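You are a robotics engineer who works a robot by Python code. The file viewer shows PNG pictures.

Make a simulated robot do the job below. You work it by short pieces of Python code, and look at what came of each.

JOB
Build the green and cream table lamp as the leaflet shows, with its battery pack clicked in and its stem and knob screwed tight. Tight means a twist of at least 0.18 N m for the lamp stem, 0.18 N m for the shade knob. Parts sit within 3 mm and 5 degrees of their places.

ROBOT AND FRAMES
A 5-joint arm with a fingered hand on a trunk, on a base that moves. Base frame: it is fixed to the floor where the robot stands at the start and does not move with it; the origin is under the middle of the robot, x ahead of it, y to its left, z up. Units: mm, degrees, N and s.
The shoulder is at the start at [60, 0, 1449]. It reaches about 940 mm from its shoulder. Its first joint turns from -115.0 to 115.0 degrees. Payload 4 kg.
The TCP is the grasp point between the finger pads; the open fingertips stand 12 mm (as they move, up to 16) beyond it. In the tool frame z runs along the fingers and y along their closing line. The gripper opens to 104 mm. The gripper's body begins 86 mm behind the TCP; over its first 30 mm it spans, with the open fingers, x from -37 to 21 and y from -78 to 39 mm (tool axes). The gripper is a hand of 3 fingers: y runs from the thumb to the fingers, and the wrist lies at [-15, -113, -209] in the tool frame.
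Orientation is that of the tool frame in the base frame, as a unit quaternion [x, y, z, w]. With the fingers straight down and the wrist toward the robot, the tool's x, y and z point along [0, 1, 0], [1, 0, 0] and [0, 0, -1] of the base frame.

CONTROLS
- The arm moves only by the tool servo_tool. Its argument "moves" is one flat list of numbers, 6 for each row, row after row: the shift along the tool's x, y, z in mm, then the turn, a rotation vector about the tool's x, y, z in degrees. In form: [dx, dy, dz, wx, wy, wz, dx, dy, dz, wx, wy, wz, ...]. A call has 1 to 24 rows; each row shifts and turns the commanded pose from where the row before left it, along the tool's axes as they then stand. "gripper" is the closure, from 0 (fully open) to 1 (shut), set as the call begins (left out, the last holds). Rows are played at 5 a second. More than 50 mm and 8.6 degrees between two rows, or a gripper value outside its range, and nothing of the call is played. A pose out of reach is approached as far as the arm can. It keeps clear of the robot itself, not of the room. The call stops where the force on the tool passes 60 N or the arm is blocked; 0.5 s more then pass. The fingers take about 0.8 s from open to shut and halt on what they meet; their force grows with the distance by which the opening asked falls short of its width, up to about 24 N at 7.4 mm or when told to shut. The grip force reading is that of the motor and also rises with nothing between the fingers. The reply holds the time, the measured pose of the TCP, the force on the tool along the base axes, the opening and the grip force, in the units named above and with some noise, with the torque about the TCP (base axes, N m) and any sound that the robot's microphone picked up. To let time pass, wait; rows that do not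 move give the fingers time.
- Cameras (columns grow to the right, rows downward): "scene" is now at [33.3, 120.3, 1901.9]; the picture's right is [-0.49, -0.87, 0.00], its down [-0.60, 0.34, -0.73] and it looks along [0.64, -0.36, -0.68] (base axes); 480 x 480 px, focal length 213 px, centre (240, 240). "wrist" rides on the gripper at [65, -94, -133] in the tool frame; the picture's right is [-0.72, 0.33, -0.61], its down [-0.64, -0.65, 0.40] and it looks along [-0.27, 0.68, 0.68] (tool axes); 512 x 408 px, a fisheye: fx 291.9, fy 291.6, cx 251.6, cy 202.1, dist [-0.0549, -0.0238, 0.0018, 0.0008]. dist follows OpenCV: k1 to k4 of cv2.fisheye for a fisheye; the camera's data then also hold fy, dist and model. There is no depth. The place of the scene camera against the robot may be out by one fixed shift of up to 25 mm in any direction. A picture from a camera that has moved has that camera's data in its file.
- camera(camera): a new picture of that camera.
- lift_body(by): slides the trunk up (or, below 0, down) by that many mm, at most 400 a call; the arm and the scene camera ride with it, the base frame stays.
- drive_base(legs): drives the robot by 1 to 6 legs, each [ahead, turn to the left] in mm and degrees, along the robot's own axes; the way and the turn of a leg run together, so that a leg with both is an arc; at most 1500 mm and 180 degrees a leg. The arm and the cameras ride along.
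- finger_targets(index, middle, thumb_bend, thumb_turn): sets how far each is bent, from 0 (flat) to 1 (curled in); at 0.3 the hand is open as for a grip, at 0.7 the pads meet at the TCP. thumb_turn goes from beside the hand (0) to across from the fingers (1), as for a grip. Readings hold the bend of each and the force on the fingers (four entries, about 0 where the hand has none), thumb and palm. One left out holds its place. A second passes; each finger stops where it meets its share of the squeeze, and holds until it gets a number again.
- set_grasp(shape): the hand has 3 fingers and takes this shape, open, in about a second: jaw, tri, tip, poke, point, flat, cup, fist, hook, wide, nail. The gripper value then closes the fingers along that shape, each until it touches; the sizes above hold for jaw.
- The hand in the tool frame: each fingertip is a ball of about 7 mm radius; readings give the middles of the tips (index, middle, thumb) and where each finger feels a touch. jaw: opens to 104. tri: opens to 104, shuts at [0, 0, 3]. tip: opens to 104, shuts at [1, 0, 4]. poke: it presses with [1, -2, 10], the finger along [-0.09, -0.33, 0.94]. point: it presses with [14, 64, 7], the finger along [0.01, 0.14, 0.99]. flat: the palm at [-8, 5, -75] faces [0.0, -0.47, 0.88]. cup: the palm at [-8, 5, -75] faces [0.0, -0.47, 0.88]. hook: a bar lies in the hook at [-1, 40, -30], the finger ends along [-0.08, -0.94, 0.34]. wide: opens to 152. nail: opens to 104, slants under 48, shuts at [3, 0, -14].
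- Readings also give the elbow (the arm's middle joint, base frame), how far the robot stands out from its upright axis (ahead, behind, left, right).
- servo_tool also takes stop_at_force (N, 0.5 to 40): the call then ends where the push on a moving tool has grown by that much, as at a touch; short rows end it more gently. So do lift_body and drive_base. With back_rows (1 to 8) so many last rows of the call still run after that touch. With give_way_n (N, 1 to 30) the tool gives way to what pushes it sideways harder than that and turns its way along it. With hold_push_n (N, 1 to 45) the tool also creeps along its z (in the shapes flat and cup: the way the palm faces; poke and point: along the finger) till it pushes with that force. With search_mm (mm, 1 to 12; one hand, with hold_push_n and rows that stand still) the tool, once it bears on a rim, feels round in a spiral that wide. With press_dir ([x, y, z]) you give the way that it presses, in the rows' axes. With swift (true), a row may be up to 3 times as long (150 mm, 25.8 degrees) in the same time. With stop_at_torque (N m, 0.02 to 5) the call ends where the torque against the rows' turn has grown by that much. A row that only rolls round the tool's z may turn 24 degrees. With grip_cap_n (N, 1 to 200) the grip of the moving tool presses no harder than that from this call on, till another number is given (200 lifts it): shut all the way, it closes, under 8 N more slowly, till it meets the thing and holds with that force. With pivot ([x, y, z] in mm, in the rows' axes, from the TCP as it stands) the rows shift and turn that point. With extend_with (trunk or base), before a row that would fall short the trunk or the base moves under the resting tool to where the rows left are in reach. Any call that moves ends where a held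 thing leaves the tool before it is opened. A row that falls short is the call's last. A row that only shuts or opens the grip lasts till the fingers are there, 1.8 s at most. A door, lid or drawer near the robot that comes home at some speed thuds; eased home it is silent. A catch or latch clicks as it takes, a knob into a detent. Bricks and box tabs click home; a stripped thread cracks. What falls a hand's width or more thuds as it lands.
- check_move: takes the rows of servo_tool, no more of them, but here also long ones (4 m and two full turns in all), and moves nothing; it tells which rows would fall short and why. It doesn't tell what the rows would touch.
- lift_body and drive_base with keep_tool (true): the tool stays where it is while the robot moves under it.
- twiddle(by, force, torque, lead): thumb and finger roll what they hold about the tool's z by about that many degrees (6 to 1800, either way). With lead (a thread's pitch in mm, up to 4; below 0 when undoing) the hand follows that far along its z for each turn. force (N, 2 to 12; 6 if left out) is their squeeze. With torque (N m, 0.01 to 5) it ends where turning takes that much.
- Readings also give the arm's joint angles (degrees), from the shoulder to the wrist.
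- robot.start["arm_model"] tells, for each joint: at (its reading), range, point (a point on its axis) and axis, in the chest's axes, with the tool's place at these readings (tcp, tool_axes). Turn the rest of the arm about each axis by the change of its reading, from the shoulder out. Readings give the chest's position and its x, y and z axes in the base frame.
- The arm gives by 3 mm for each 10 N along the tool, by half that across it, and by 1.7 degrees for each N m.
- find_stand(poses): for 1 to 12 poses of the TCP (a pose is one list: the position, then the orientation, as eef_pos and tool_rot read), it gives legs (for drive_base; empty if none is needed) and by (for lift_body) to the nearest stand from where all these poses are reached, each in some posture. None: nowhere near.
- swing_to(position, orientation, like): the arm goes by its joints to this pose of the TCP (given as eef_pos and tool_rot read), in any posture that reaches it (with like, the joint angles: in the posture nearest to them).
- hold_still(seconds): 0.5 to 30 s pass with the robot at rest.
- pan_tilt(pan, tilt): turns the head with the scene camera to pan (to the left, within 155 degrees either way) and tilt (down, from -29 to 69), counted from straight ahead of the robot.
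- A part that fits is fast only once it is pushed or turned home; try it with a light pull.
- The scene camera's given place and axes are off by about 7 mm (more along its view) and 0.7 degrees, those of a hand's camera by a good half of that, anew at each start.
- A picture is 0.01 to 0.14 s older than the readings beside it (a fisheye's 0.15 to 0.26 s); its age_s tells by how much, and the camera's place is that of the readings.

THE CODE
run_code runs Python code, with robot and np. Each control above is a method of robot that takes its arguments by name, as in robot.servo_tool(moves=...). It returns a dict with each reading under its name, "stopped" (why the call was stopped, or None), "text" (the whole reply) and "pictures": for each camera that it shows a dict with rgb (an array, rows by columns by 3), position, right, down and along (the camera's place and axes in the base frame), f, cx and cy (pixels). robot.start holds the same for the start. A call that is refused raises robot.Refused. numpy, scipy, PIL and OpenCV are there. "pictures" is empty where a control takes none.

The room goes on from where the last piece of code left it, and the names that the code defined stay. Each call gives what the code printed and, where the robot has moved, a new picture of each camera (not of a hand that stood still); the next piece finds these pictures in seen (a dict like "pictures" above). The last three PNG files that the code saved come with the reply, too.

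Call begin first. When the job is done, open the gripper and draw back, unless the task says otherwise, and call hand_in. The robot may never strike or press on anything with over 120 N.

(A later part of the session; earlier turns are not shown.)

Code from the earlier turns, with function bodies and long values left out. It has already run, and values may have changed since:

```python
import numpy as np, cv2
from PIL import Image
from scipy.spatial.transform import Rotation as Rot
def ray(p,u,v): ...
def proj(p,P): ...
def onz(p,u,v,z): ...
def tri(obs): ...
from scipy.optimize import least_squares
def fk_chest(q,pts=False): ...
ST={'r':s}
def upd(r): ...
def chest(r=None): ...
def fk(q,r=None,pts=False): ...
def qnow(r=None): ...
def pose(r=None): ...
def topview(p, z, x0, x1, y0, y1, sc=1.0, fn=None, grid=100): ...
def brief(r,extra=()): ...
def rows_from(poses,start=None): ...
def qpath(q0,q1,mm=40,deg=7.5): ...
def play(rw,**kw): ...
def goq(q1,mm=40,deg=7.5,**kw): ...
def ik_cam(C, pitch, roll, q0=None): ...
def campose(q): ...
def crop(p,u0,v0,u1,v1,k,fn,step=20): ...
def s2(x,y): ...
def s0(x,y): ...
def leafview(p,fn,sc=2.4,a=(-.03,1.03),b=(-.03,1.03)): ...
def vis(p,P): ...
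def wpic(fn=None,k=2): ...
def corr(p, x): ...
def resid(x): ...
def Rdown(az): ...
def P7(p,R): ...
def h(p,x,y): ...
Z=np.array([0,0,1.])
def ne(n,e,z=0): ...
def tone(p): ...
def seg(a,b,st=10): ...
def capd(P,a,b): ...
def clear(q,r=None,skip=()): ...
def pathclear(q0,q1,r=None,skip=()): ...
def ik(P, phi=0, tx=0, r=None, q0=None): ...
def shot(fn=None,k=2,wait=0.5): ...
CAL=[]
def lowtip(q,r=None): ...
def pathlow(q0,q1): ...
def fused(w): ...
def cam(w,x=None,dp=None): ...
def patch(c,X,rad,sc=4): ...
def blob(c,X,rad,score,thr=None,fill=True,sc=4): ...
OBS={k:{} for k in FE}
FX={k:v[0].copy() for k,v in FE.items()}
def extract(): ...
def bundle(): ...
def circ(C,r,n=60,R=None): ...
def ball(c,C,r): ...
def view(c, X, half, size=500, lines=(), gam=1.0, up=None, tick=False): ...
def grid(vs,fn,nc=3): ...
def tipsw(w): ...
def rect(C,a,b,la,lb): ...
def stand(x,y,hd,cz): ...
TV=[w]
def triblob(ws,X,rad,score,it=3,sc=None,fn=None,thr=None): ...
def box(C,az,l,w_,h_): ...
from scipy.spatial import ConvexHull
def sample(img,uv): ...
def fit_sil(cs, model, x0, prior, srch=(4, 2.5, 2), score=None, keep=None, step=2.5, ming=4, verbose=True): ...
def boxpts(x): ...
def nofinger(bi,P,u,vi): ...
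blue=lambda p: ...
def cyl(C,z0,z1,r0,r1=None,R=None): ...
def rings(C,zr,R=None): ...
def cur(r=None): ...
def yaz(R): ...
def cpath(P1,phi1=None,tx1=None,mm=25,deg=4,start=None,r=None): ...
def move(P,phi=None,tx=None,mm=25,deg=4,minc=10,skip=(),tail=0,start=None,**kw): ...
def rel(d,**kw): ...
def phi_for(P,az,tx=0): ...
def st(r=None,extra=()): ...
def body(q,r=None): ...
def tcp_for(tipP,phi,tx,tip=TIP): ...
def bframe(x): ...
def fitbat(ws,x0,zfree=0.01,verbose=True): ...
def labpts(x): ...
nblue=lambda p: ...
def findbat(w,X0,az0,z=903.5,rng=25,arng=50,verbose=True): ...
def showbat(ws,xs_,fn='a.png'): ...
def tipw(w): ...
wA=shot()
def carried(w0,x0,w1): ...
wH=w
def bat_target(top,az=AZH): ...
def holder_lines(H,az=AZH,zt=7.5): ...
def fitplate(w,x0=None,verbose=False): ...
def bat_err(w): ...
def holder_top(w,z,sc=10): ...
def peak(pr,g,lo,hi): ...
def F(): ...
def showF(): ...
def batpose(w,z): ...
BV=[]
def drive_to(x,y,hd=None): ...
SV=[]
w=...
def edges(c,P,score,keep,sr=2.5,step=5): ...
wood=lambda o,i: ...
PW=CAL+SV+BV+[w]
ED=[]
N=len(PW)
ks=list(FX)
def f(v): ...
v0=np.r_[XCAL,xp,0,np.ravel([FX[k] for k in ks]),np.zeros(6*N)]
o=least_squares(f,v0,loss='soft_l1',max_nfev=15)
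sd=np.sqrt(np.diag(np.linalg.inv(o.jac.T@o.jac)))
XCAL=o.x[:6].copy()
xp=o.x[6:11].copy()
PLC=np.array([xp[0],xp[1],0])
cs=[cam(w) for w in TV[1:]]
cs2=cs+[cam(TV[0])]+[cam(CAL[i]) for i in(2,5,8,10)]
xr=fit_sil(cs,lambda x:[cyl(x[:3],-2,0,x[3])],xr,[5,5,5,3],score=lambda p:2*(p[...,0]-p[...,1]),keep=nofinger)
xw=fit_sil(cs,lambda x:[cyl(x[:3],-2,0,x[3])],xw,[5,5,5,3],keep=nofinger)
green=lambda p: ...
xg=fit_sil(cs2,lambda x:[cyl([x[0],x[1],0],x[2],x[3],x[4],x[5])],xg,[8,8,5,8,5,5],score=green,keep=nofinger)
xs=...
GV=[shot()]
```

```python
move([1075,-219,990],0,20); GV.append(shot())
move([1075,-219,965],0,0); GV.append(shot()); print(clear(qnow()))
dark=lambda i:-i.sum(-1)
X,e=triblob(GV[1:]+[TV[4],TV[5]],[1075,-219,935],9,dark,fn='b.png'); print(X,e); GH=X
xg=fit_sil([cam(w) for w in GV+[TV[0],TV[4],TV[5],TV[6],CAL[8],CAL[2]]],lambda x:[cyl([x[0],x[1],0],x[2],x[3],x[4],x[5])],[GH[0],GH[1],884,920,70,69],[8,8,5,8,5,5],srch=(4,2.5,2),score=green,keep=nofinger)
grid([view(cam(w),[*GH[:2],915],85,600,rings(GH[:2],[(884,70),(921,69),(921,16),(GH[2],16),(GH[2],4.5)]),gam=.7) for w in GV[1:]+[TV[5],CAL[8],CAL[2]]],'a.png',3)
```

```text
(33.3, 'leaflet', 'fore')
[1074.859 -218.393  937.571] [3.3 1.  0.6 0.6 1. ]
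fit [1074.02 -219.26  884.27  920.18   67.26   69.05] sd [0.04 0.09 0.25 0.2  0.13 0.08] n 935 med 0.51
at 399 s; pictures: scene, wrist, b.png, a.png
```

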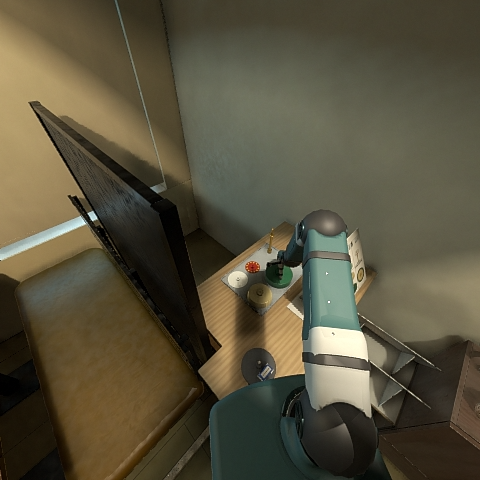

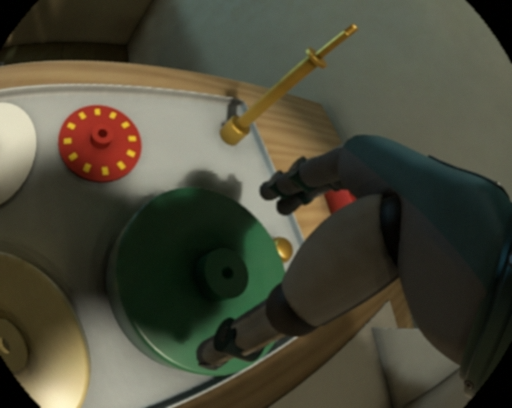

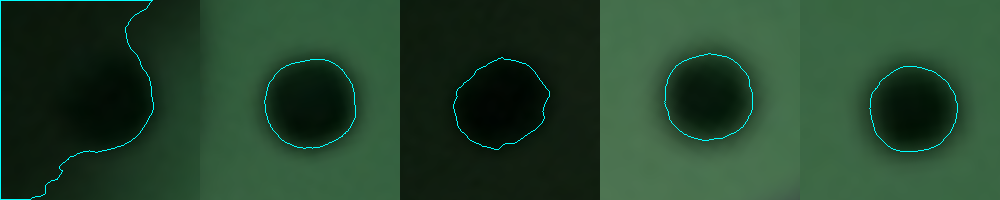

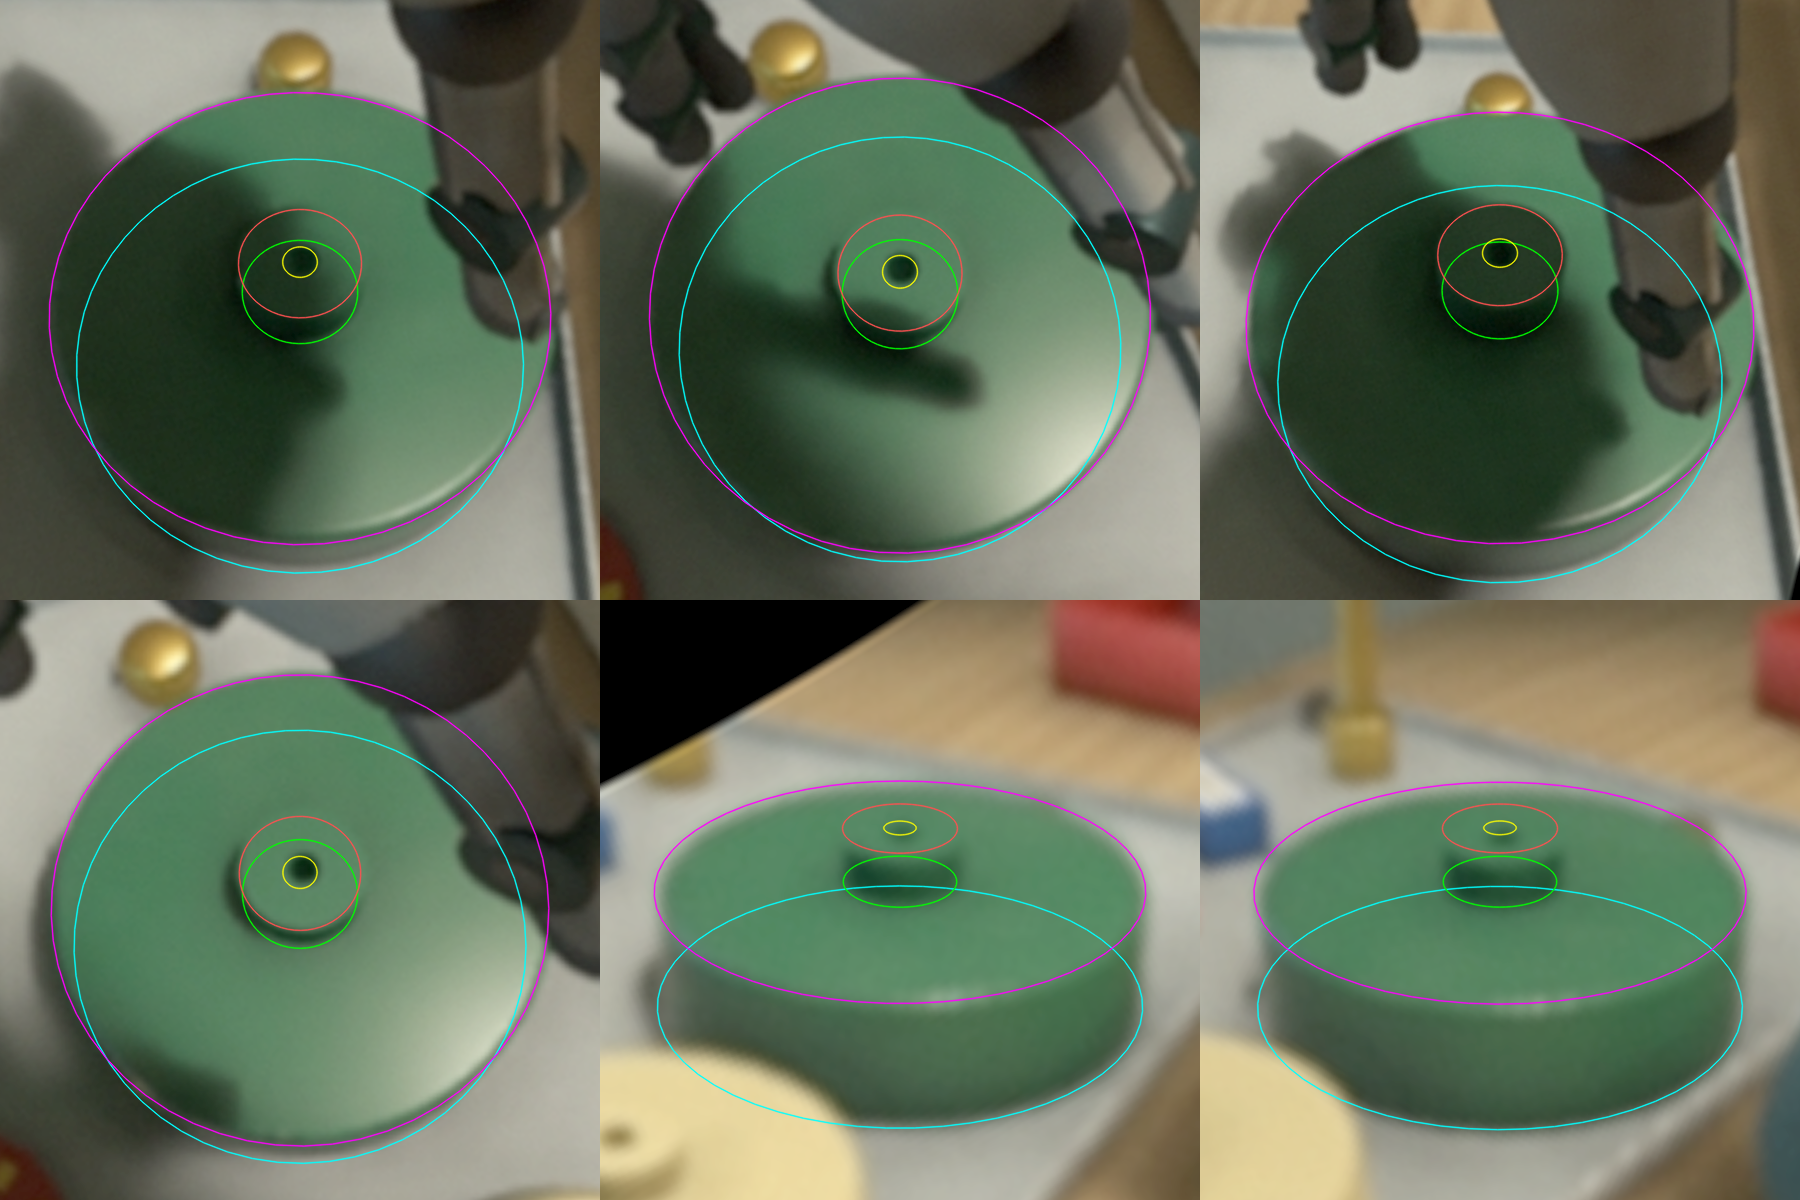

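```python
robot.servo_tool(moves=[0]*6,gripper=0.53); ST['open']=30
GHZ=936.
def hole(w,X,rad=8,score=dark):
    c=cam(w); X=np.array(X,float)
    for _ in range(2):
        Y,im,ar=blob(c,X,rad,score,sc=12); X=np.array([Y[0],Y[1],X[2]])
    return X,np.sqrt(ar/np.pi)
w=shot(); X,rr=hole(w,[*GH[:2],GHZ]); print(X,rr)
p,R=cam(w)['fp']; d=X-(p+R@np.array([0,0.8,0])); rel([d[0],d[1],-17],mm=8)
w=shot(); X,rr=hole(w,X); p,R=cam(w)['fp']; d=X-(p+R@np.array([0,0.8,0])); print(X,rr,d,clear(qnow()))
rel([d[0],d[1],933.5-p[2]],mm=3,stop_at_force=2)
w=shot(); X,rr=hole(w,X); p,R=cam(w)['fp']; print(X,rr,R.T@(X-p),clear(qnow())); st()
grid([view(cam(w),X,60,700,rings(X[:2],[(920,16),(GHZ,16),(GHZ,4.5)])+[(ball(cam(w),t,7),3) for t in tipsw(w)],gam=.5)],'a.png',1)
```

```text
[1075.056 -219.454  936.   ] 4.11354653919431
[1074.826 -219.963  936.   ] 4.092535555752847 [-0.147 -0.192 -9.341] (26.5, 'leaflet', 'fore')
STOPPED stopped in row 4: the force on the tool changed by as much as was asked; the commanded pose now lies on the row's line, as far along as the tool got
[1074.993 -220.109  936.   ] 4.145129961528653 [-0.307 -0.002 -1.386] (24.2, 'leaflet', 'fore')
t=405.1 P=[1074.7 -219.9  933.9] phi=-0.2 tx=-0.1 yaz=-19.5 F=[0.28, -0.21, 0.55] T=[-0.01, 0.01, -0.01] w=48.5 g=0.0 ff=[0.5, 0.1, 0.1, 0.0, 0.0, 0.0] tips=[[8.6, 31.4, 4.0], [-8.9, 31.1, 3.0], [0.3, -32.6, 2.8]] stop=None
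    touch : [[13.0, 32.1, 11.8], None, None]
at 405 s; pictures: scene, wrist, a.png
```

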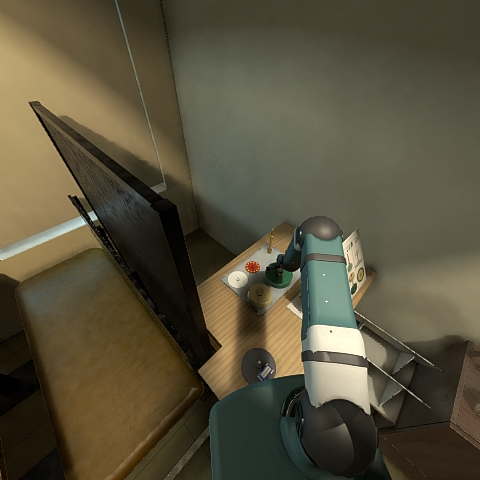

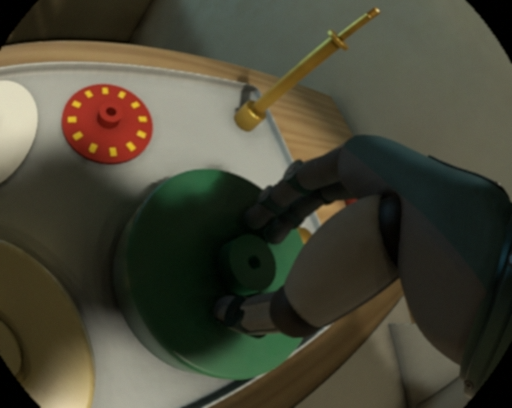

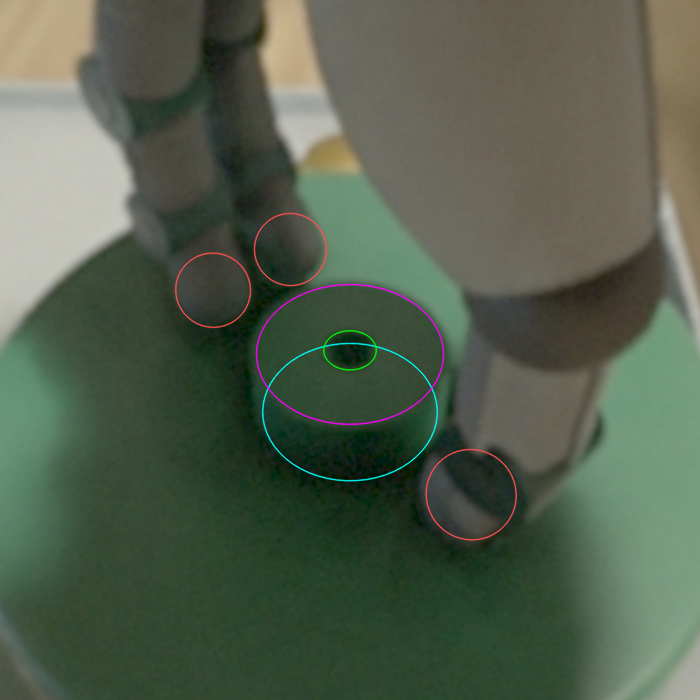

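```python
rel([0,0,0.8],tail=1)
robot.servo_tool(moves=[0]*12,gripper=0.66)
r=robot.servo_tool(moves=[0]*12,gripper=0.76,grip_cap_n=4); w=shot(); st(); print(hole(w,X))
r=robot.servo_tool(moves=[0]*12,gripper=0.76,grip_cap_n=9); wG=shot(); st(); XG,_=hole(wG,X); print(XG)
rel([0,0,12],mm=3); w=shot(wait=1); st()
def carry(w0,X0,w1):
    p0,R0_=cam(w0)['fp']; p1,R1=cam(w1)['fp']; return p1+R1@R0_.T@(np.array(X0)-p0)
Xe=carry(wG,XG,w); print(Xe,hole(w,Xe))
a=np.abs(wG['rgb'].astype(int)-w['rgb']).sum(-1); Image.fromarray(np.clip(a*3,0,255).astype(np.uint8)).resize((1024,816)).save('a.png')
```

```text
t=408.6 P=[1074.9 -220.7  935.4] phi=-0.2 tx=0.0 yaz=-19.5 F=[0.03, 0.58, -0.32] T=[0.0, 0.01, 0.02] w=29.0 g=3.3 ff=[1.3, 1.4, 0.0, 0.0, 2.6, 0.1] tips=[[8.2, 20.9, 4.9], [-7.6, 20.8, 3.5], [0.3, -21.8, 3.2]] stop=None
    touch : [[6.5, 15.1, 4.1], [-6.5, 15.4, 3.7], [-1.4, -14.6, 3.1]]
(array([1075.733, -221.312,  936.   ]), np.float64(4.073044602261233))
t=409.8 P=[1075.  -220.5  935.5] phi=-0.3 tx=-0.1 yaz=-19.4 F=[0.37, 0.56, 0.33] T=[-0.02, -0.02, 0.03] w=26.7 g=5.4 ff=[2.4, 3.4, 0.1, 0.0, 5.9, 0.0] tips=[[8.2, 20.9, 4.9], [-8.6, 20.1, 3.9], [0.9, -20.9, 3.0]] stop=None
    touch : [[6.6, 15.5, 3.8], [-7.9, 15.6, 4.3], [-1.7, -16.6, 3.4]]
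[1075.995 -221.532  936.   ]
t=412.3 P=[1075.6 -220.2  948.9] phi=-0.2 tx=-0.0 yaz=-19.5 F=[0.08, -0.04, -1.27] T=[0.0, 0.03, -0.02] w=26.9 g=5.4 ff=[2.2, 2.9, 0.0, 0.0, 4.9, 0.0] tips=[[8.2, 20.9, 4.9], [-8.6, 20.1, 3.9], [-0.8, -21.3, 2.6]] stop=None
    touch : [[5.7, 14.9, 3.2], [-8.3, 14.5, 3.7], [-1.1, -16.4, 3.3]]
[1076.63 -220.97  949.52] (array([1076.359, -220.959,  949.52 ]), np.float64(4.049094914148832))
at 412 s; pictures: scene, wrist, a.png
```

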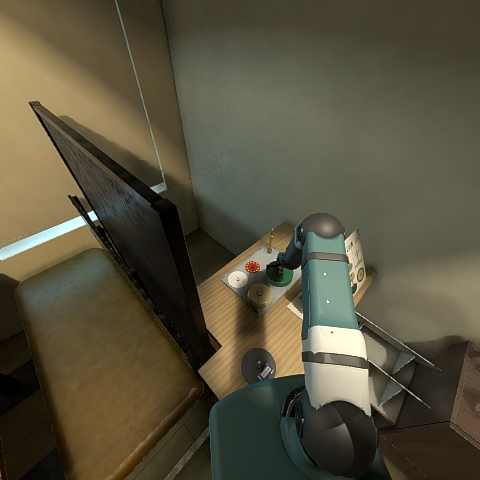

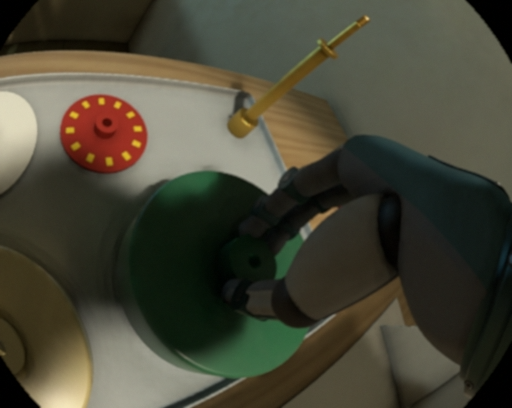

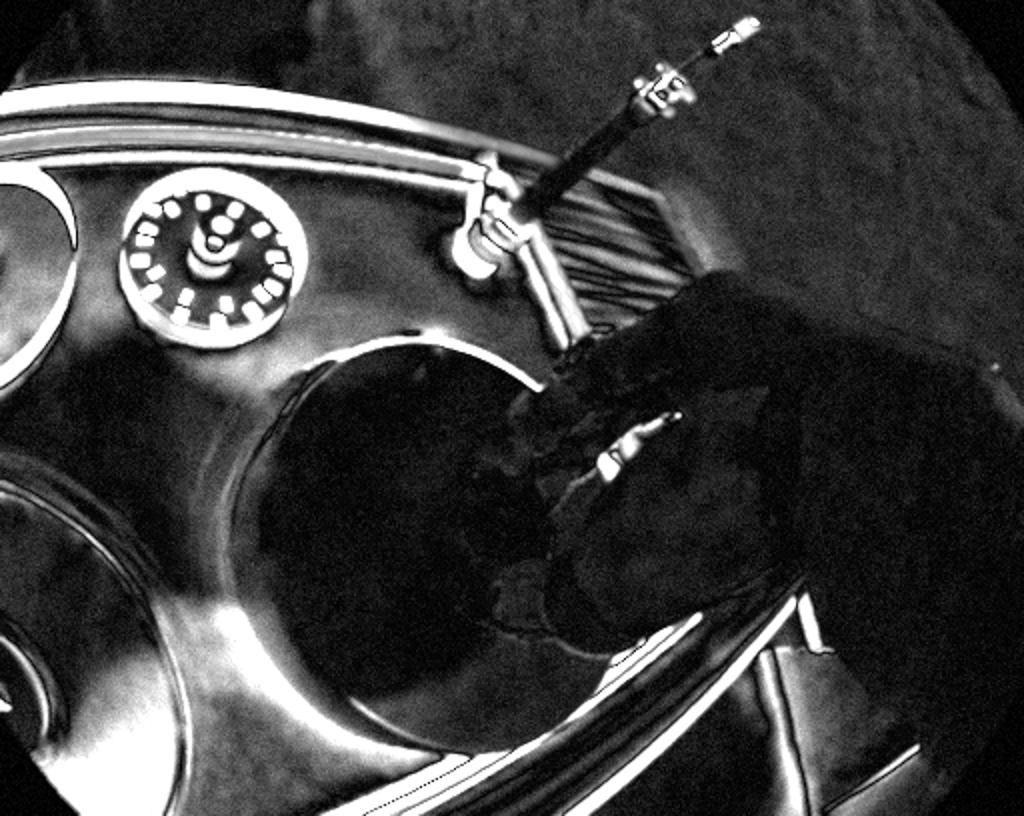

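```python
r=robot.servo_tool(moves=[0]*12,gripper=0.81,grip_cap_n=8); w=shot(); st(); print(hole(w,Xe))
rel([0,0,75],mm=8); move([960,-70,1045],0,0,mm=12); w=shot(); st(); Xe=carry(wG,XG,w); print(Xe,hole(w,Xe))
r=brief(robot.drive_base(legs=[[-130,0]]),['robot x, y, heading'])
r=brief(robot.drive_base(legs=[[-130,0]]),['robot x, y, heading'])
w=shot('a.png'); st(); Xe=carry(wG,XG,w); print(Xe,hole(w,Xe))
```

```text
t=413.3 P=[1075.6 -220.2  948.9] phi=-0.2 tx=-0.0 yaz=-19.5 F=[-0.4, -0.15, -1.43] T=[-0.03, 0.01, 0.05] w=26.7 g=8.1 ff=[3.3, 4.4, 0.0, 0.0, 7.2, 0.0] tips=[[9.0, 19.2, 3.9], [-8.6, 20.1, 3.9], [-0.8, -21.3, 2.6]] stop=None
    touch : [[5.0, 14.5, 4.0], [-8.1, 14.5, 4.1], [-1.7, -14.6, 3.5]]
(array([1076.567, -221.076,  949.52 ]), np.float64(4.127494441764273))
t=419.8 P=[ 958.7  -69.  1042.5] phi=0.0 tx=-0.1 yaz=-7.3 F=[-0.24, 0.06, -1.39] T=[-0.03, -0.02, -0.01] w=26.6 g=8.3 ff=[3.0, 4.9, 0.1, 0.0, 7.1, 0.0] tips=[[9.0, 19.2, 3.9], [-8.0, 19.6, 3.5], [0.1, -22.0, 3.1]] stop=None
    touch : [[6.0, 14.8, 3.9], [-7.1, 15.3, 4.0], [-0.2, -15.3, 3.2]]
[ 960.449  -71.003 1043.181] (array([ 959.555,  -71.255, 1043.181]), np.float64(4.130706500181732))
time=421.4; eef_pos=[826.6, -63.3, 1043.9]; wrist_force=[-0.5, 0.5, -1.4]; torque=[-0.01, -0.01, 0.01]; width=26.6; grip_force=8.5; joint angles=[3.9, 41.3, 0.0, 127.4, 0.0, -25.8, 0.0]; robot x, y, heading=[299.4, -12.0, -3.7] | stopped: None
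    touch [[6.1, 15.2, 2.9], [-7.1, 14.7, 2.9], [-0.9, -15.9, 3.8]]
time=422.5; eef_pos=[695.2, -54.8, 1045.6]; wrist_force=[-1.9, -0.4, -0.9]; torque=[0.02, -0.03, 0.04]; width=26.6; grip_force=7.5; joint angles=[3.9, 41.3, 0.0, 127.5, 0.0, -25.9, 0.0]; robot x, y, heading=[170.9, -4.9, -3.5] | stopped: None
    touch [[6.2, 15.4, 3.9], [-7.9, 15.2, 3.0], [-1.3, -16.3, 3.8]]
t=423.0 P=[ 697.4  -55.9 1043.8] phi=-0.0 tx=-0.2 yaz=-7.5 F=[-0.03, -0.01, -1.44] T=[-0.01, -0.02, -0.02] w=26.6 g=8.2 ff=[3.1, 4.9, 0.0, 0.1, 7.4, 0.0] tips=[[9.0, 19.2, 3.9], [-7.7, 19.2, 3.0], [0.1, -22.0, 3.1]] stop=None
    touch : [[6.1, 15.9, 4.3], [-7.4, 14.9, 2.1], [-1.2, -15.7, 2.5]]
[ 699.324  -56.581 1044.5  ] (array([ 698.656,  -56.511, 1044.5  ]), np.float64(4.121599166554058))
at 423 s; pictures: scene, wrist, a.png
```

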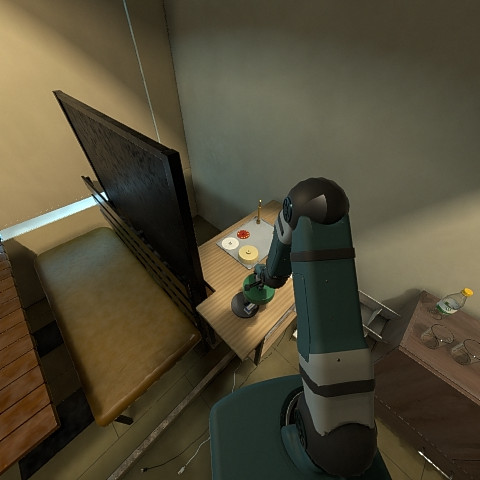

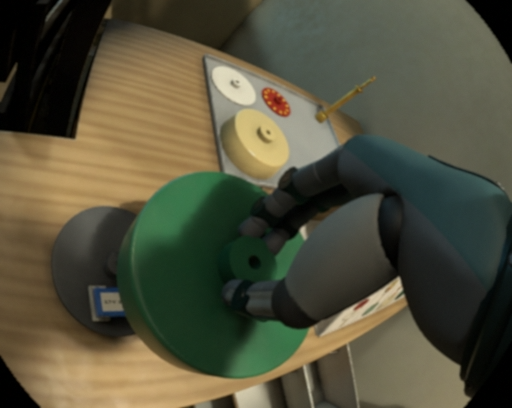

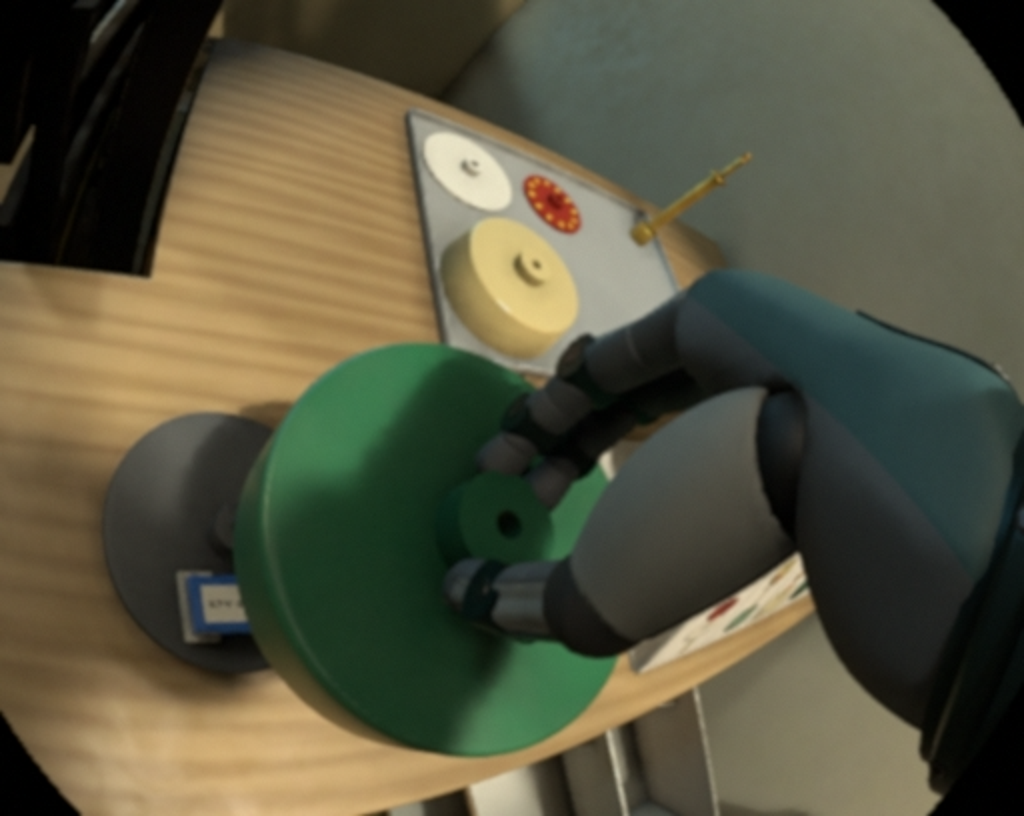

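```python
GHZ=937.5
def tiltR(a,b): return Rot.from_rotvec(np.radians([a,b,0])).as_matrix()
def revol(x,prof):
    R=tiltR(x[3],x[4]); return [np.concatenate([circ(np.array(x[:3])+R[:,2]*z,r,73,R)[:-1] for z,r in prof])]
def darkkeep(cs_,fn):
    def k(bi,P,u,vi):
        img=cs_[vi]['rgb'].astype(float); cen=u.mean(0); n=u-cen; n/=np.linalg.norm(n,axis=1)[:,None]
        return fn(sample(img,u+6*n),sample(img,u-5*n))
    return k
gk=lambda o,i:(green(i)>25)&(green(o)<12)&(o.sum(-1)>130)
XG,_=hole(wG,[*XG[:2],GHZ]); print(XG)
# shape from the level pictures
cs_=[cam(w_) for w_ in GV+[TV[0],TV[4],TV[5],TV[6],CAL[8],CAL[2]]]
xx=fit_sil(cs_,lambda x:revol([x[0],x[1],GHZ,0,0],[(-53.5,x[2]),(x[3],x[4])]),[1074,-219,69,-18,69],[3,3,3,3,3],score=green,keep=darkkeep(cs_,gk))
GP=[(-53.5,xx[2]),(xx[3],xx[4])]
def heldfit(w,X,prof,score,kf,t0=(0,0)):
    c=cam(w); d=X-c['position']; d/=np.linalg.norm(d)
    m=lambda x:revol([*(X+d*x[0]),x[1],x[2]],prof)
    x=fit_sil([c],m,[0,*t0],[1.5,6,6],srch=(6,4,2.5,2),score=score,keep=darkkeep([c],kf)); return X+d*x[0],x[1:]
print(heldfit(wG,XG,GP,green,gk))
Xe=carry(wG,XG,w); X,_=hole(w,Xe); Xh,tl=heldfit(w,X,GP,green,gk); print(Xe,X,Xh,tl,cam(w)['fp'][0])
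grid([view(cam(w),X-20*Z,90,800,[circ(Xh+tiltR(*tl)[:,2]*z,r,R=tiltR(*tl)) for z,r in GP+[(0,16),(0,4.3)]],gam=.7)],'a.png',1)
```

```text
[1075.234 -220.411  937.5  ]
fit [1074.39 -219.33   67.65  -17.67   68.95] sd [0.07 0.09 0.11 0.21 0.08] n 680 med 0.48
fit [ 0.31 -0.49  0.01] sd [0.12 0.13 0.07] n 100 med 0.24
(array([1075.351, -220.585,  937.267]), array([-0.493,  0.01 ]))
fit [ 0.61 -2.63 -0.54] sd [0.09 0.09 0.09] n 128 med 0.23
[ 698.343  -55.65  1046.001] [ 697.685  -55.582 1046.001] [ 697.977  -55.862 1045.55 ] [-2.631 -0.538] [ 697.828  -55.443 1044.156]
at 423 s; pictures: a.png
```

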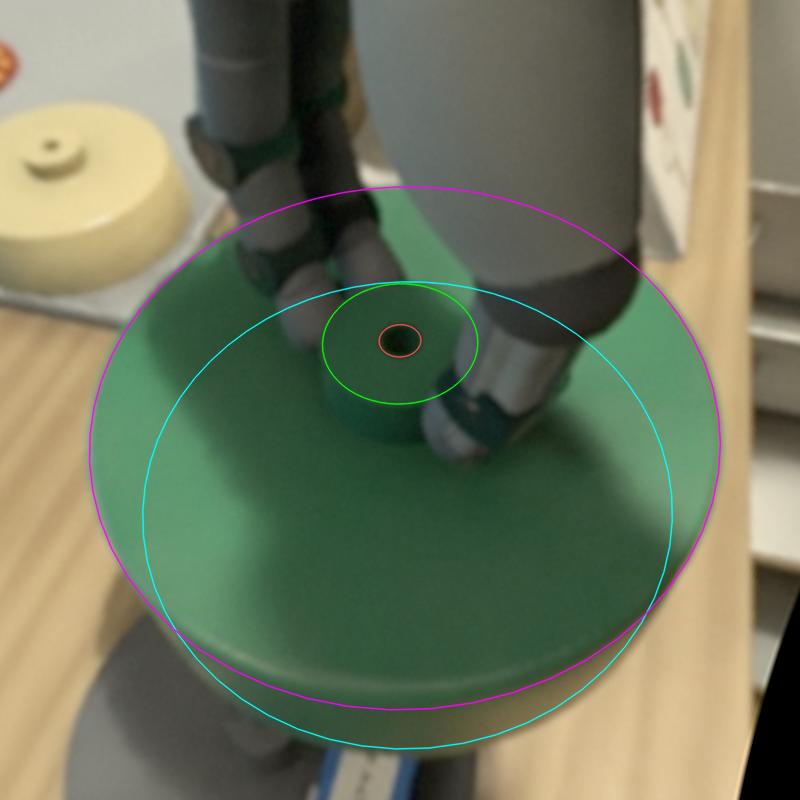

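```python
def held_state(w,Xtool,prof,score,kf,rad=8,hs_=dark,bias=(0,0)):
    p,R=cam(w)['fp']; X,rr=hole(w,p+R@Xtool,rad,hs_); Xh,tl=heldfit(w,X,prof,score,kf); tl=tl-np.array(bias)
    return X,tl
p,R=cam(w)['fp']; GT=R.T@(X-p); print(GT)
move([700.5,0,1020],2.1,0.4,mm=10); w=shot()
def cover_err(w,plate=True):
    X,tl=held_state(w,GT,GP,green,gk,bias=(-0.49,0)); ent=X-18*tiltR(*tl)[:,2]
    pc=fitplate(w,verbose=True) if plate else PLC
    d=pc-ent; d[2]=0; print('entrance',ent.round(2),'tilt',tl.round(2),'plate',pc.round(2),'err',d.round(2)); return d,tl,ent
d,tl,ent=cover_err(w)
rel(d+[0,0,-20],mm=6); w=shot('a.png'); d,tl,ent=cover_err(w)
```

```text
[-0.157 -0.117 -1.845]
fit [ 0.8  -0.35  0.1 ] sd [0.1  0.07 0.07] n 126 med 0.25
fit [701.6   -0.15 882.89 894.3   66.77] sd [0.25 0.18 0.   0.   0.25] n 72 med 0.1
entrance [ 703.64    0.49 1003.03] tilt [0.14 0.1 ] plate [701.6   -0.15   0.  ] err [-2.04 -0.64  0.  ]
fit [ 0.86 -0.03  0.33] sd [0.1  0.07 0.07] n 122 med 0.25
fit [703.    -0.06 882.89 894.3   66.87] sd [0.27 0.23 0.   0.   0.3 ] n 68 med 0.09
entrance [701.92   0.69 982.5 ] tilt [0.46 0.33] plate [703.    -0.06   0.  ] err [ 1.07 -0.75  0.  ]
at 428 s; pictures: scene, wrist, a.png
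```

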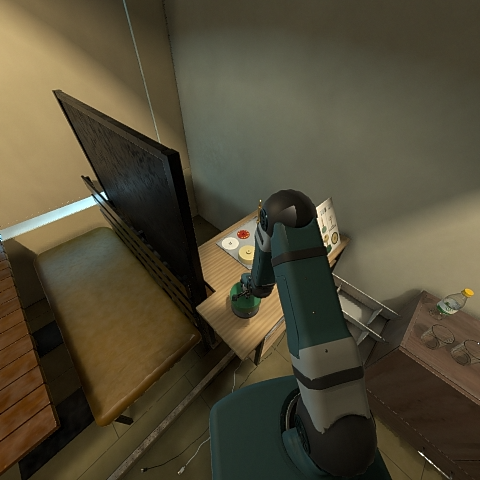

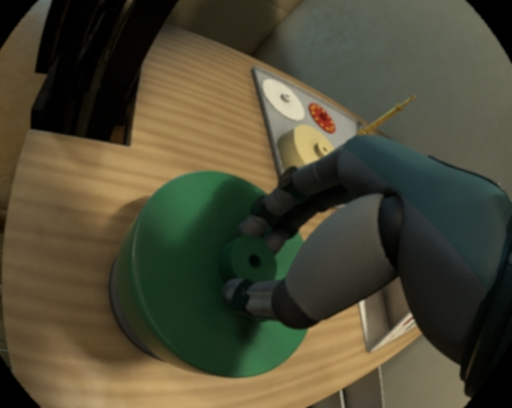

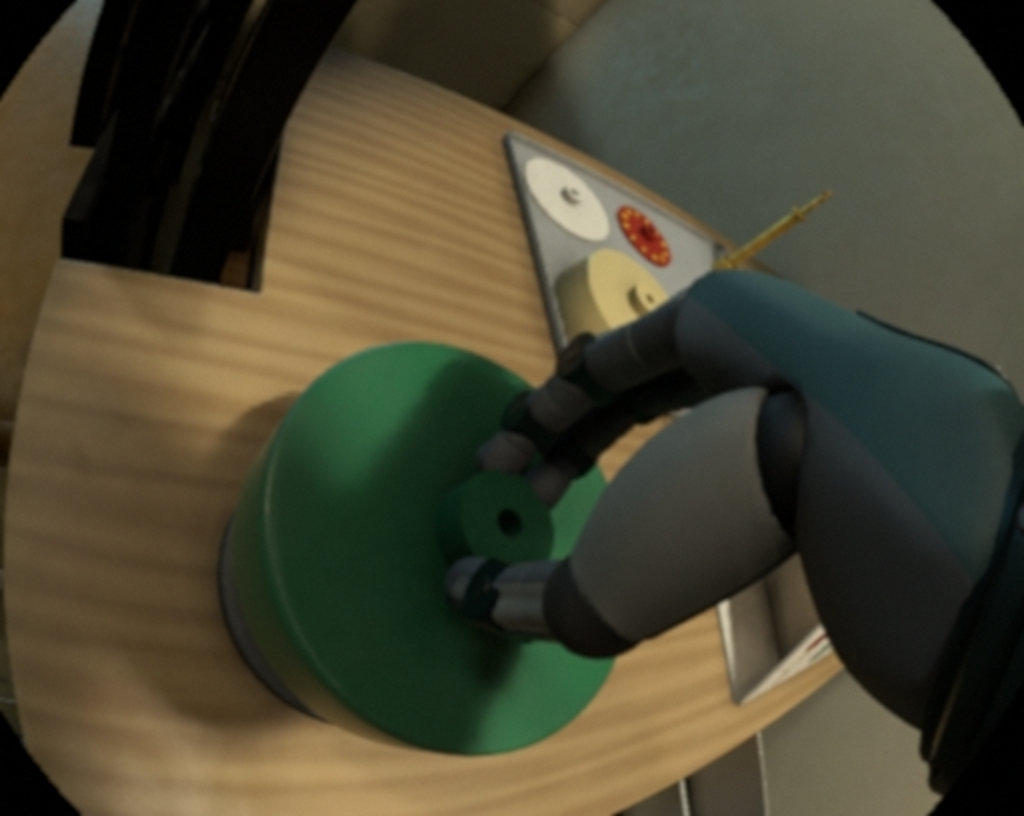

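```python
d,tl,ent=cover_err(w,False)
rel(d+[0,0,952-ent[2]],mm=6,stop_at_force=2); w=shot(); d,tl,ent=cover_err(w,False); st()
if np.linalg.norm(d)>0.6: rel(d,tail=1); w=shot(); d,tl,ent=cover_err(w,False)
rel([0,0,-12],mm=1,stop_at_force=2); w=shot(); d,tl,ent=cover_err(w,False); st()
```

```text
fit [ 0.86 -0.03  0.33] sd [0.1  0.07 0.07] n 122 med 0.25
entrance [701.92   0.69 982.5 ] tilt [0.46 0.33] plate [700.74   0.34   0.  ] err [-1.19 -0.35  0.  ]
fit [ 0.88  0.44 -0.06] sd [0.09 0.08 0.07] n 122 med 0.23
entrance [697.86  -0.44 952.71] tilt [ 0.93 -0.06] plate [700.74   0.34   0.  ] err [2.88 0.79 0.  ]
t=429.7 P=[697.6   0.  968.5] phi=2.1 tx=0.3 yaz=-3.6 F=[0.33, -0.04, -1.65] T=[0.0, 0.02, 0.0] w=27.3 g=8.4 ff=[3.3, 5.7, 0.0, 0.0, 7.9, 0.1] tips=[[9.0, 19.2, 3.9], [-8.9, 19.8, 2.7], [-0.3, -20.8, 2.6]] stop=None
    touch : [[5.7, 14.8, 3.6], [-6.7, 15.3, 3.0], [-1.1, -16.5, 2.8]]
fit [ 0.79  0.75 -0.18] sd [0.1  0.08 0.06] n 114 med 0.23
entrance [700.81   0.35 952.15] tilt [ 1.24 -0.18] plate [700.74   0.34   0.  ] err [-0.07 -0.01  0.  ]
fit [ 1.2  -0.13 -0.57] sd [0.08 0.06 0.07] n 127 med 0.2
entrance [701.17   1.71 939.86] tilt [ 0.36 -0.57] plate [700.74   0.34   0.  ] err [-0.44 -1.37  0.  ]
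t=434.2 P=[700.9   1.4 956.2] phi=2.2 tx=0.3 yaz=-3.6 F=[-0.05, -0.21, -1.43] T=[-0.01, 0.05, 0.0] w=26.2 g=8.5 ff=[3.0, 5.3, 0.0, 0.1, 7.6, 0.0] tips=[[9.0, 19.2, 3.9], [-8.9, 19.8, 2.7], [-0.3, -20.8, 2.6]] stop=None
    touch : [[6.0, 14.4, 4.0], [-7.1, 15.0, 3.2], [-1.1, -15.3, 2.9]]
at 434 s; pictures: scene, wrist
```

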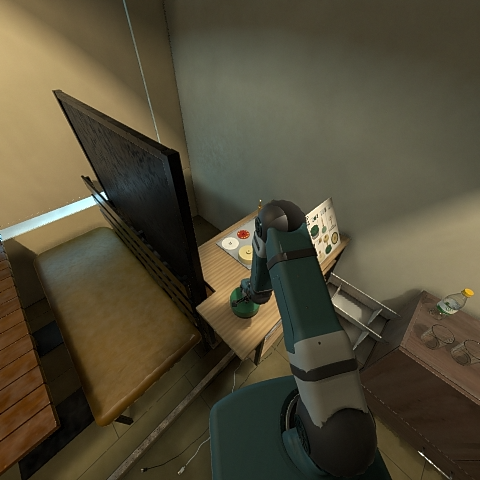

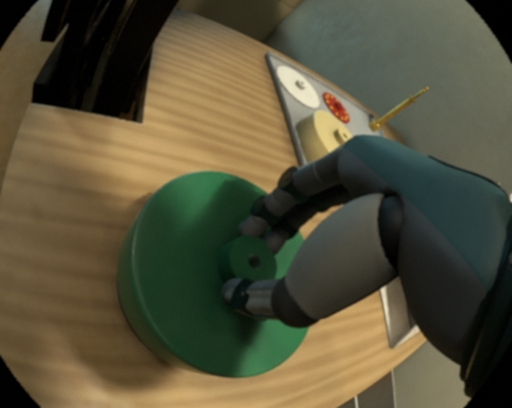

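```python
rel([0,-0.4,-24],mm=1.2,stop_at_force=2.5); w=shot('a.png'); st(); p,R=cam(w)['fp']; print(p+R@GT)
```

```text
STOPPED stopped in row 21: the force on the tool changed by as much as was asked; the commanded pose now lies on the row's line, as far along as the tool got
t=439.4 P=[699.6   1.  935.4] phi=2.1 tx=0.3 yaz=-3.6 F=[-0.16, -0.13, 0.13] T=[0.0, -0.01, -0.02] w=26.1 g=8.6 ff=[3.0, 5.7, 0.0, 0.1, 7.7, 0.1] tips=[[9.0, 19.2, 3.9], [-8.9, 19.8, 2.7], [0.5, -21.3, 3.0]] stop=None
    touch : [[5.8, 15.5, 3.6], [-6.9, 15.0, 2.6], [-1.3, -16.3, 2.4]]
[699.646   0.812 937.533]
at 439 s; pictures: scene, wrist, a.png
```

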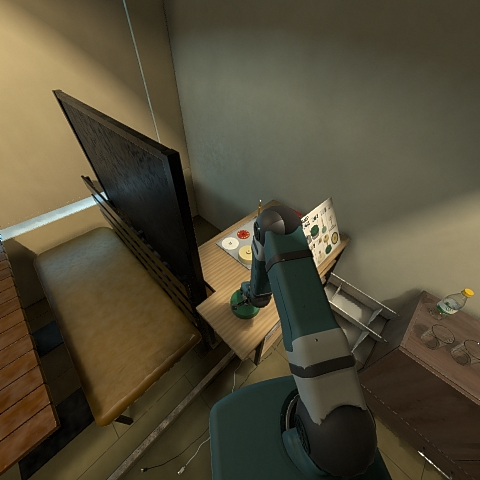

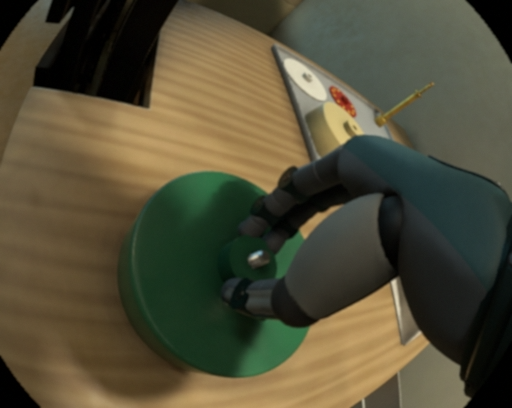

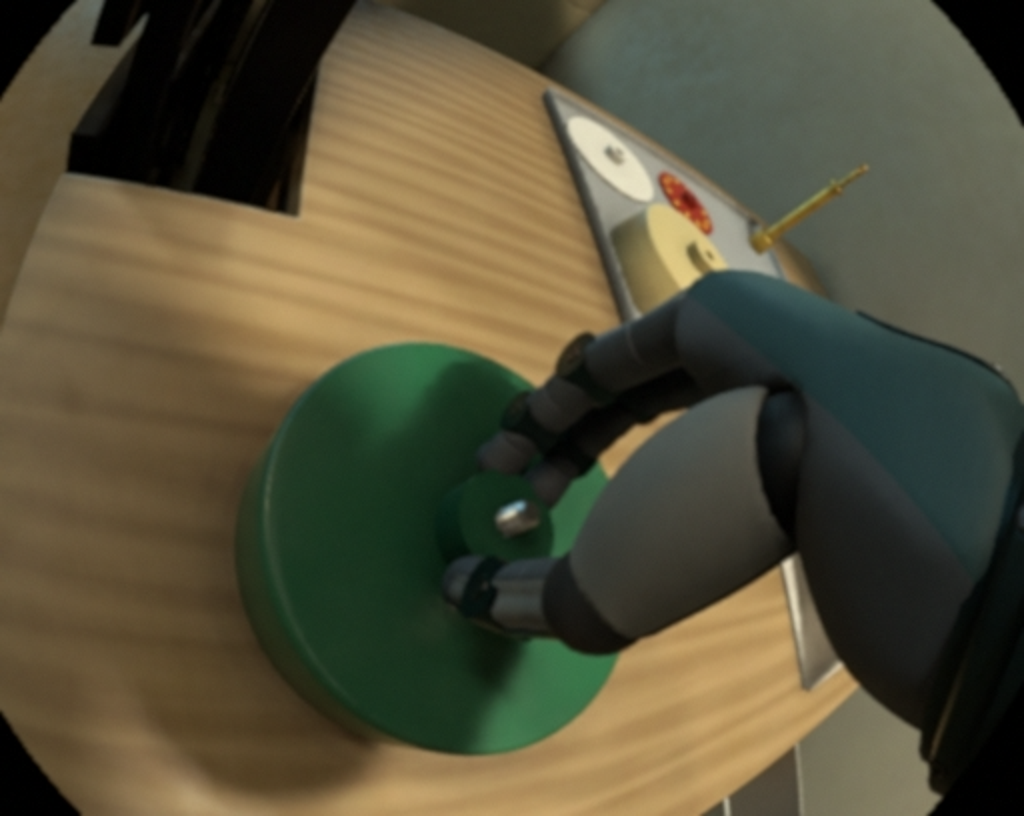

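```python
r=upd(robot.servo_tool(moves=[0]*12,gripper=0.55)); print(r.get('heard')); rel([0,0,30],mm=8); CV=[shot()]
robot.servo_tool(moves=[0]*6,gripper=0.2); ST['open']=45
move([640,-10,960],-10,-20); CV.append(shot())
move([680,0,1000],15,10); CV.append(shot())
cs_=[cam(w_) for w_ in CV]
xx=fit_sil(cs_,lambda x:revol(x,GP),[700.7,0.3,937.5,0,0],[3,3,3,3,3],score=green,keep=darkkeep(cs_,gk))
grid([view(c,[700.7,.3,915],85,600,rings(PLC[:2],[(883,70),(919.8,69),(937.5,16),(946.3,4)]),gam=.7) for c in cs_],'a.png',3)
```

```text
None
fit [698.75   0.15 938.49   0.2   -0.8 ] sd [0.1  0.08 0.1  0.09 0.09] n 413 med 0.39
at 448 s; pictures: scene, wrist, a.png
```

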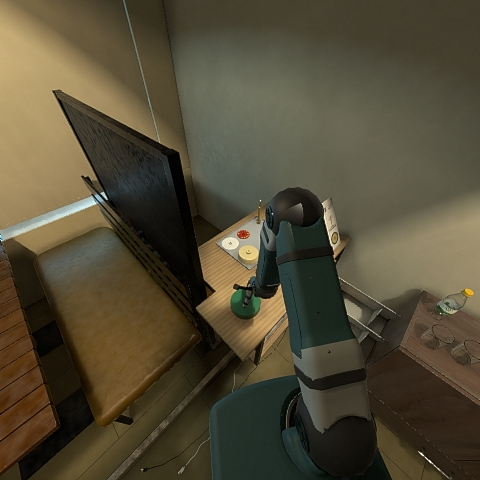

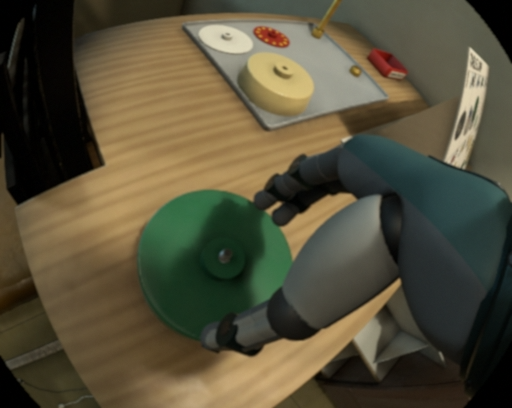

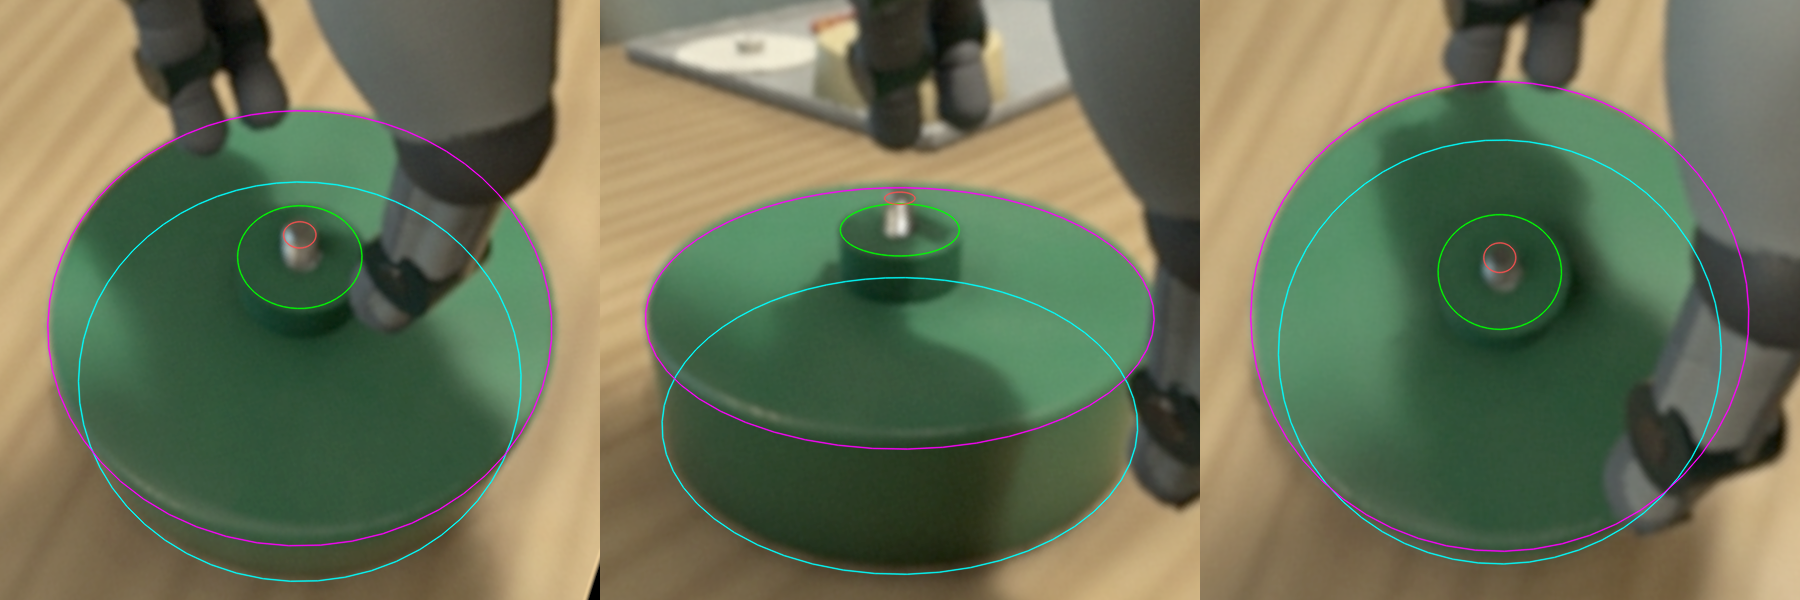

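```python
gold=lambda p:150*(p[...,0]-p[...,2])/(p.sum(-1)/3+15)
SW=[GV[1],GV[3],wG,TV[3],TV[4],TV[1],wA,wH]
SM=np.array([1247.,-228.5])
def stemrings(C,z0=884,R=None): return rings([C[0],C[1],z0],[(0,12.5),(22,12.5),(137,11.5),(140,11.5),(178,4),(188,4)],R)
grid([view(cam(w_),[*SM,z],35,400,stemrings(SM),gam=.7) for z in(898,1045) for w_ in (GV[3],wG,TV[3],wA)],'a.png',4)
KN=np.array([1126.,-296.])
grid([view(cam(w_),[*KN,895],30,400,rings(KN,[(884,12.5),(900,12.5)]),gam=.7) for w_ in (TV[5],GV[1],GV[2],wA,CV[2],wH)],'b.png',3)
```

```text
at 448 s; pictures: a.png, b.png
```

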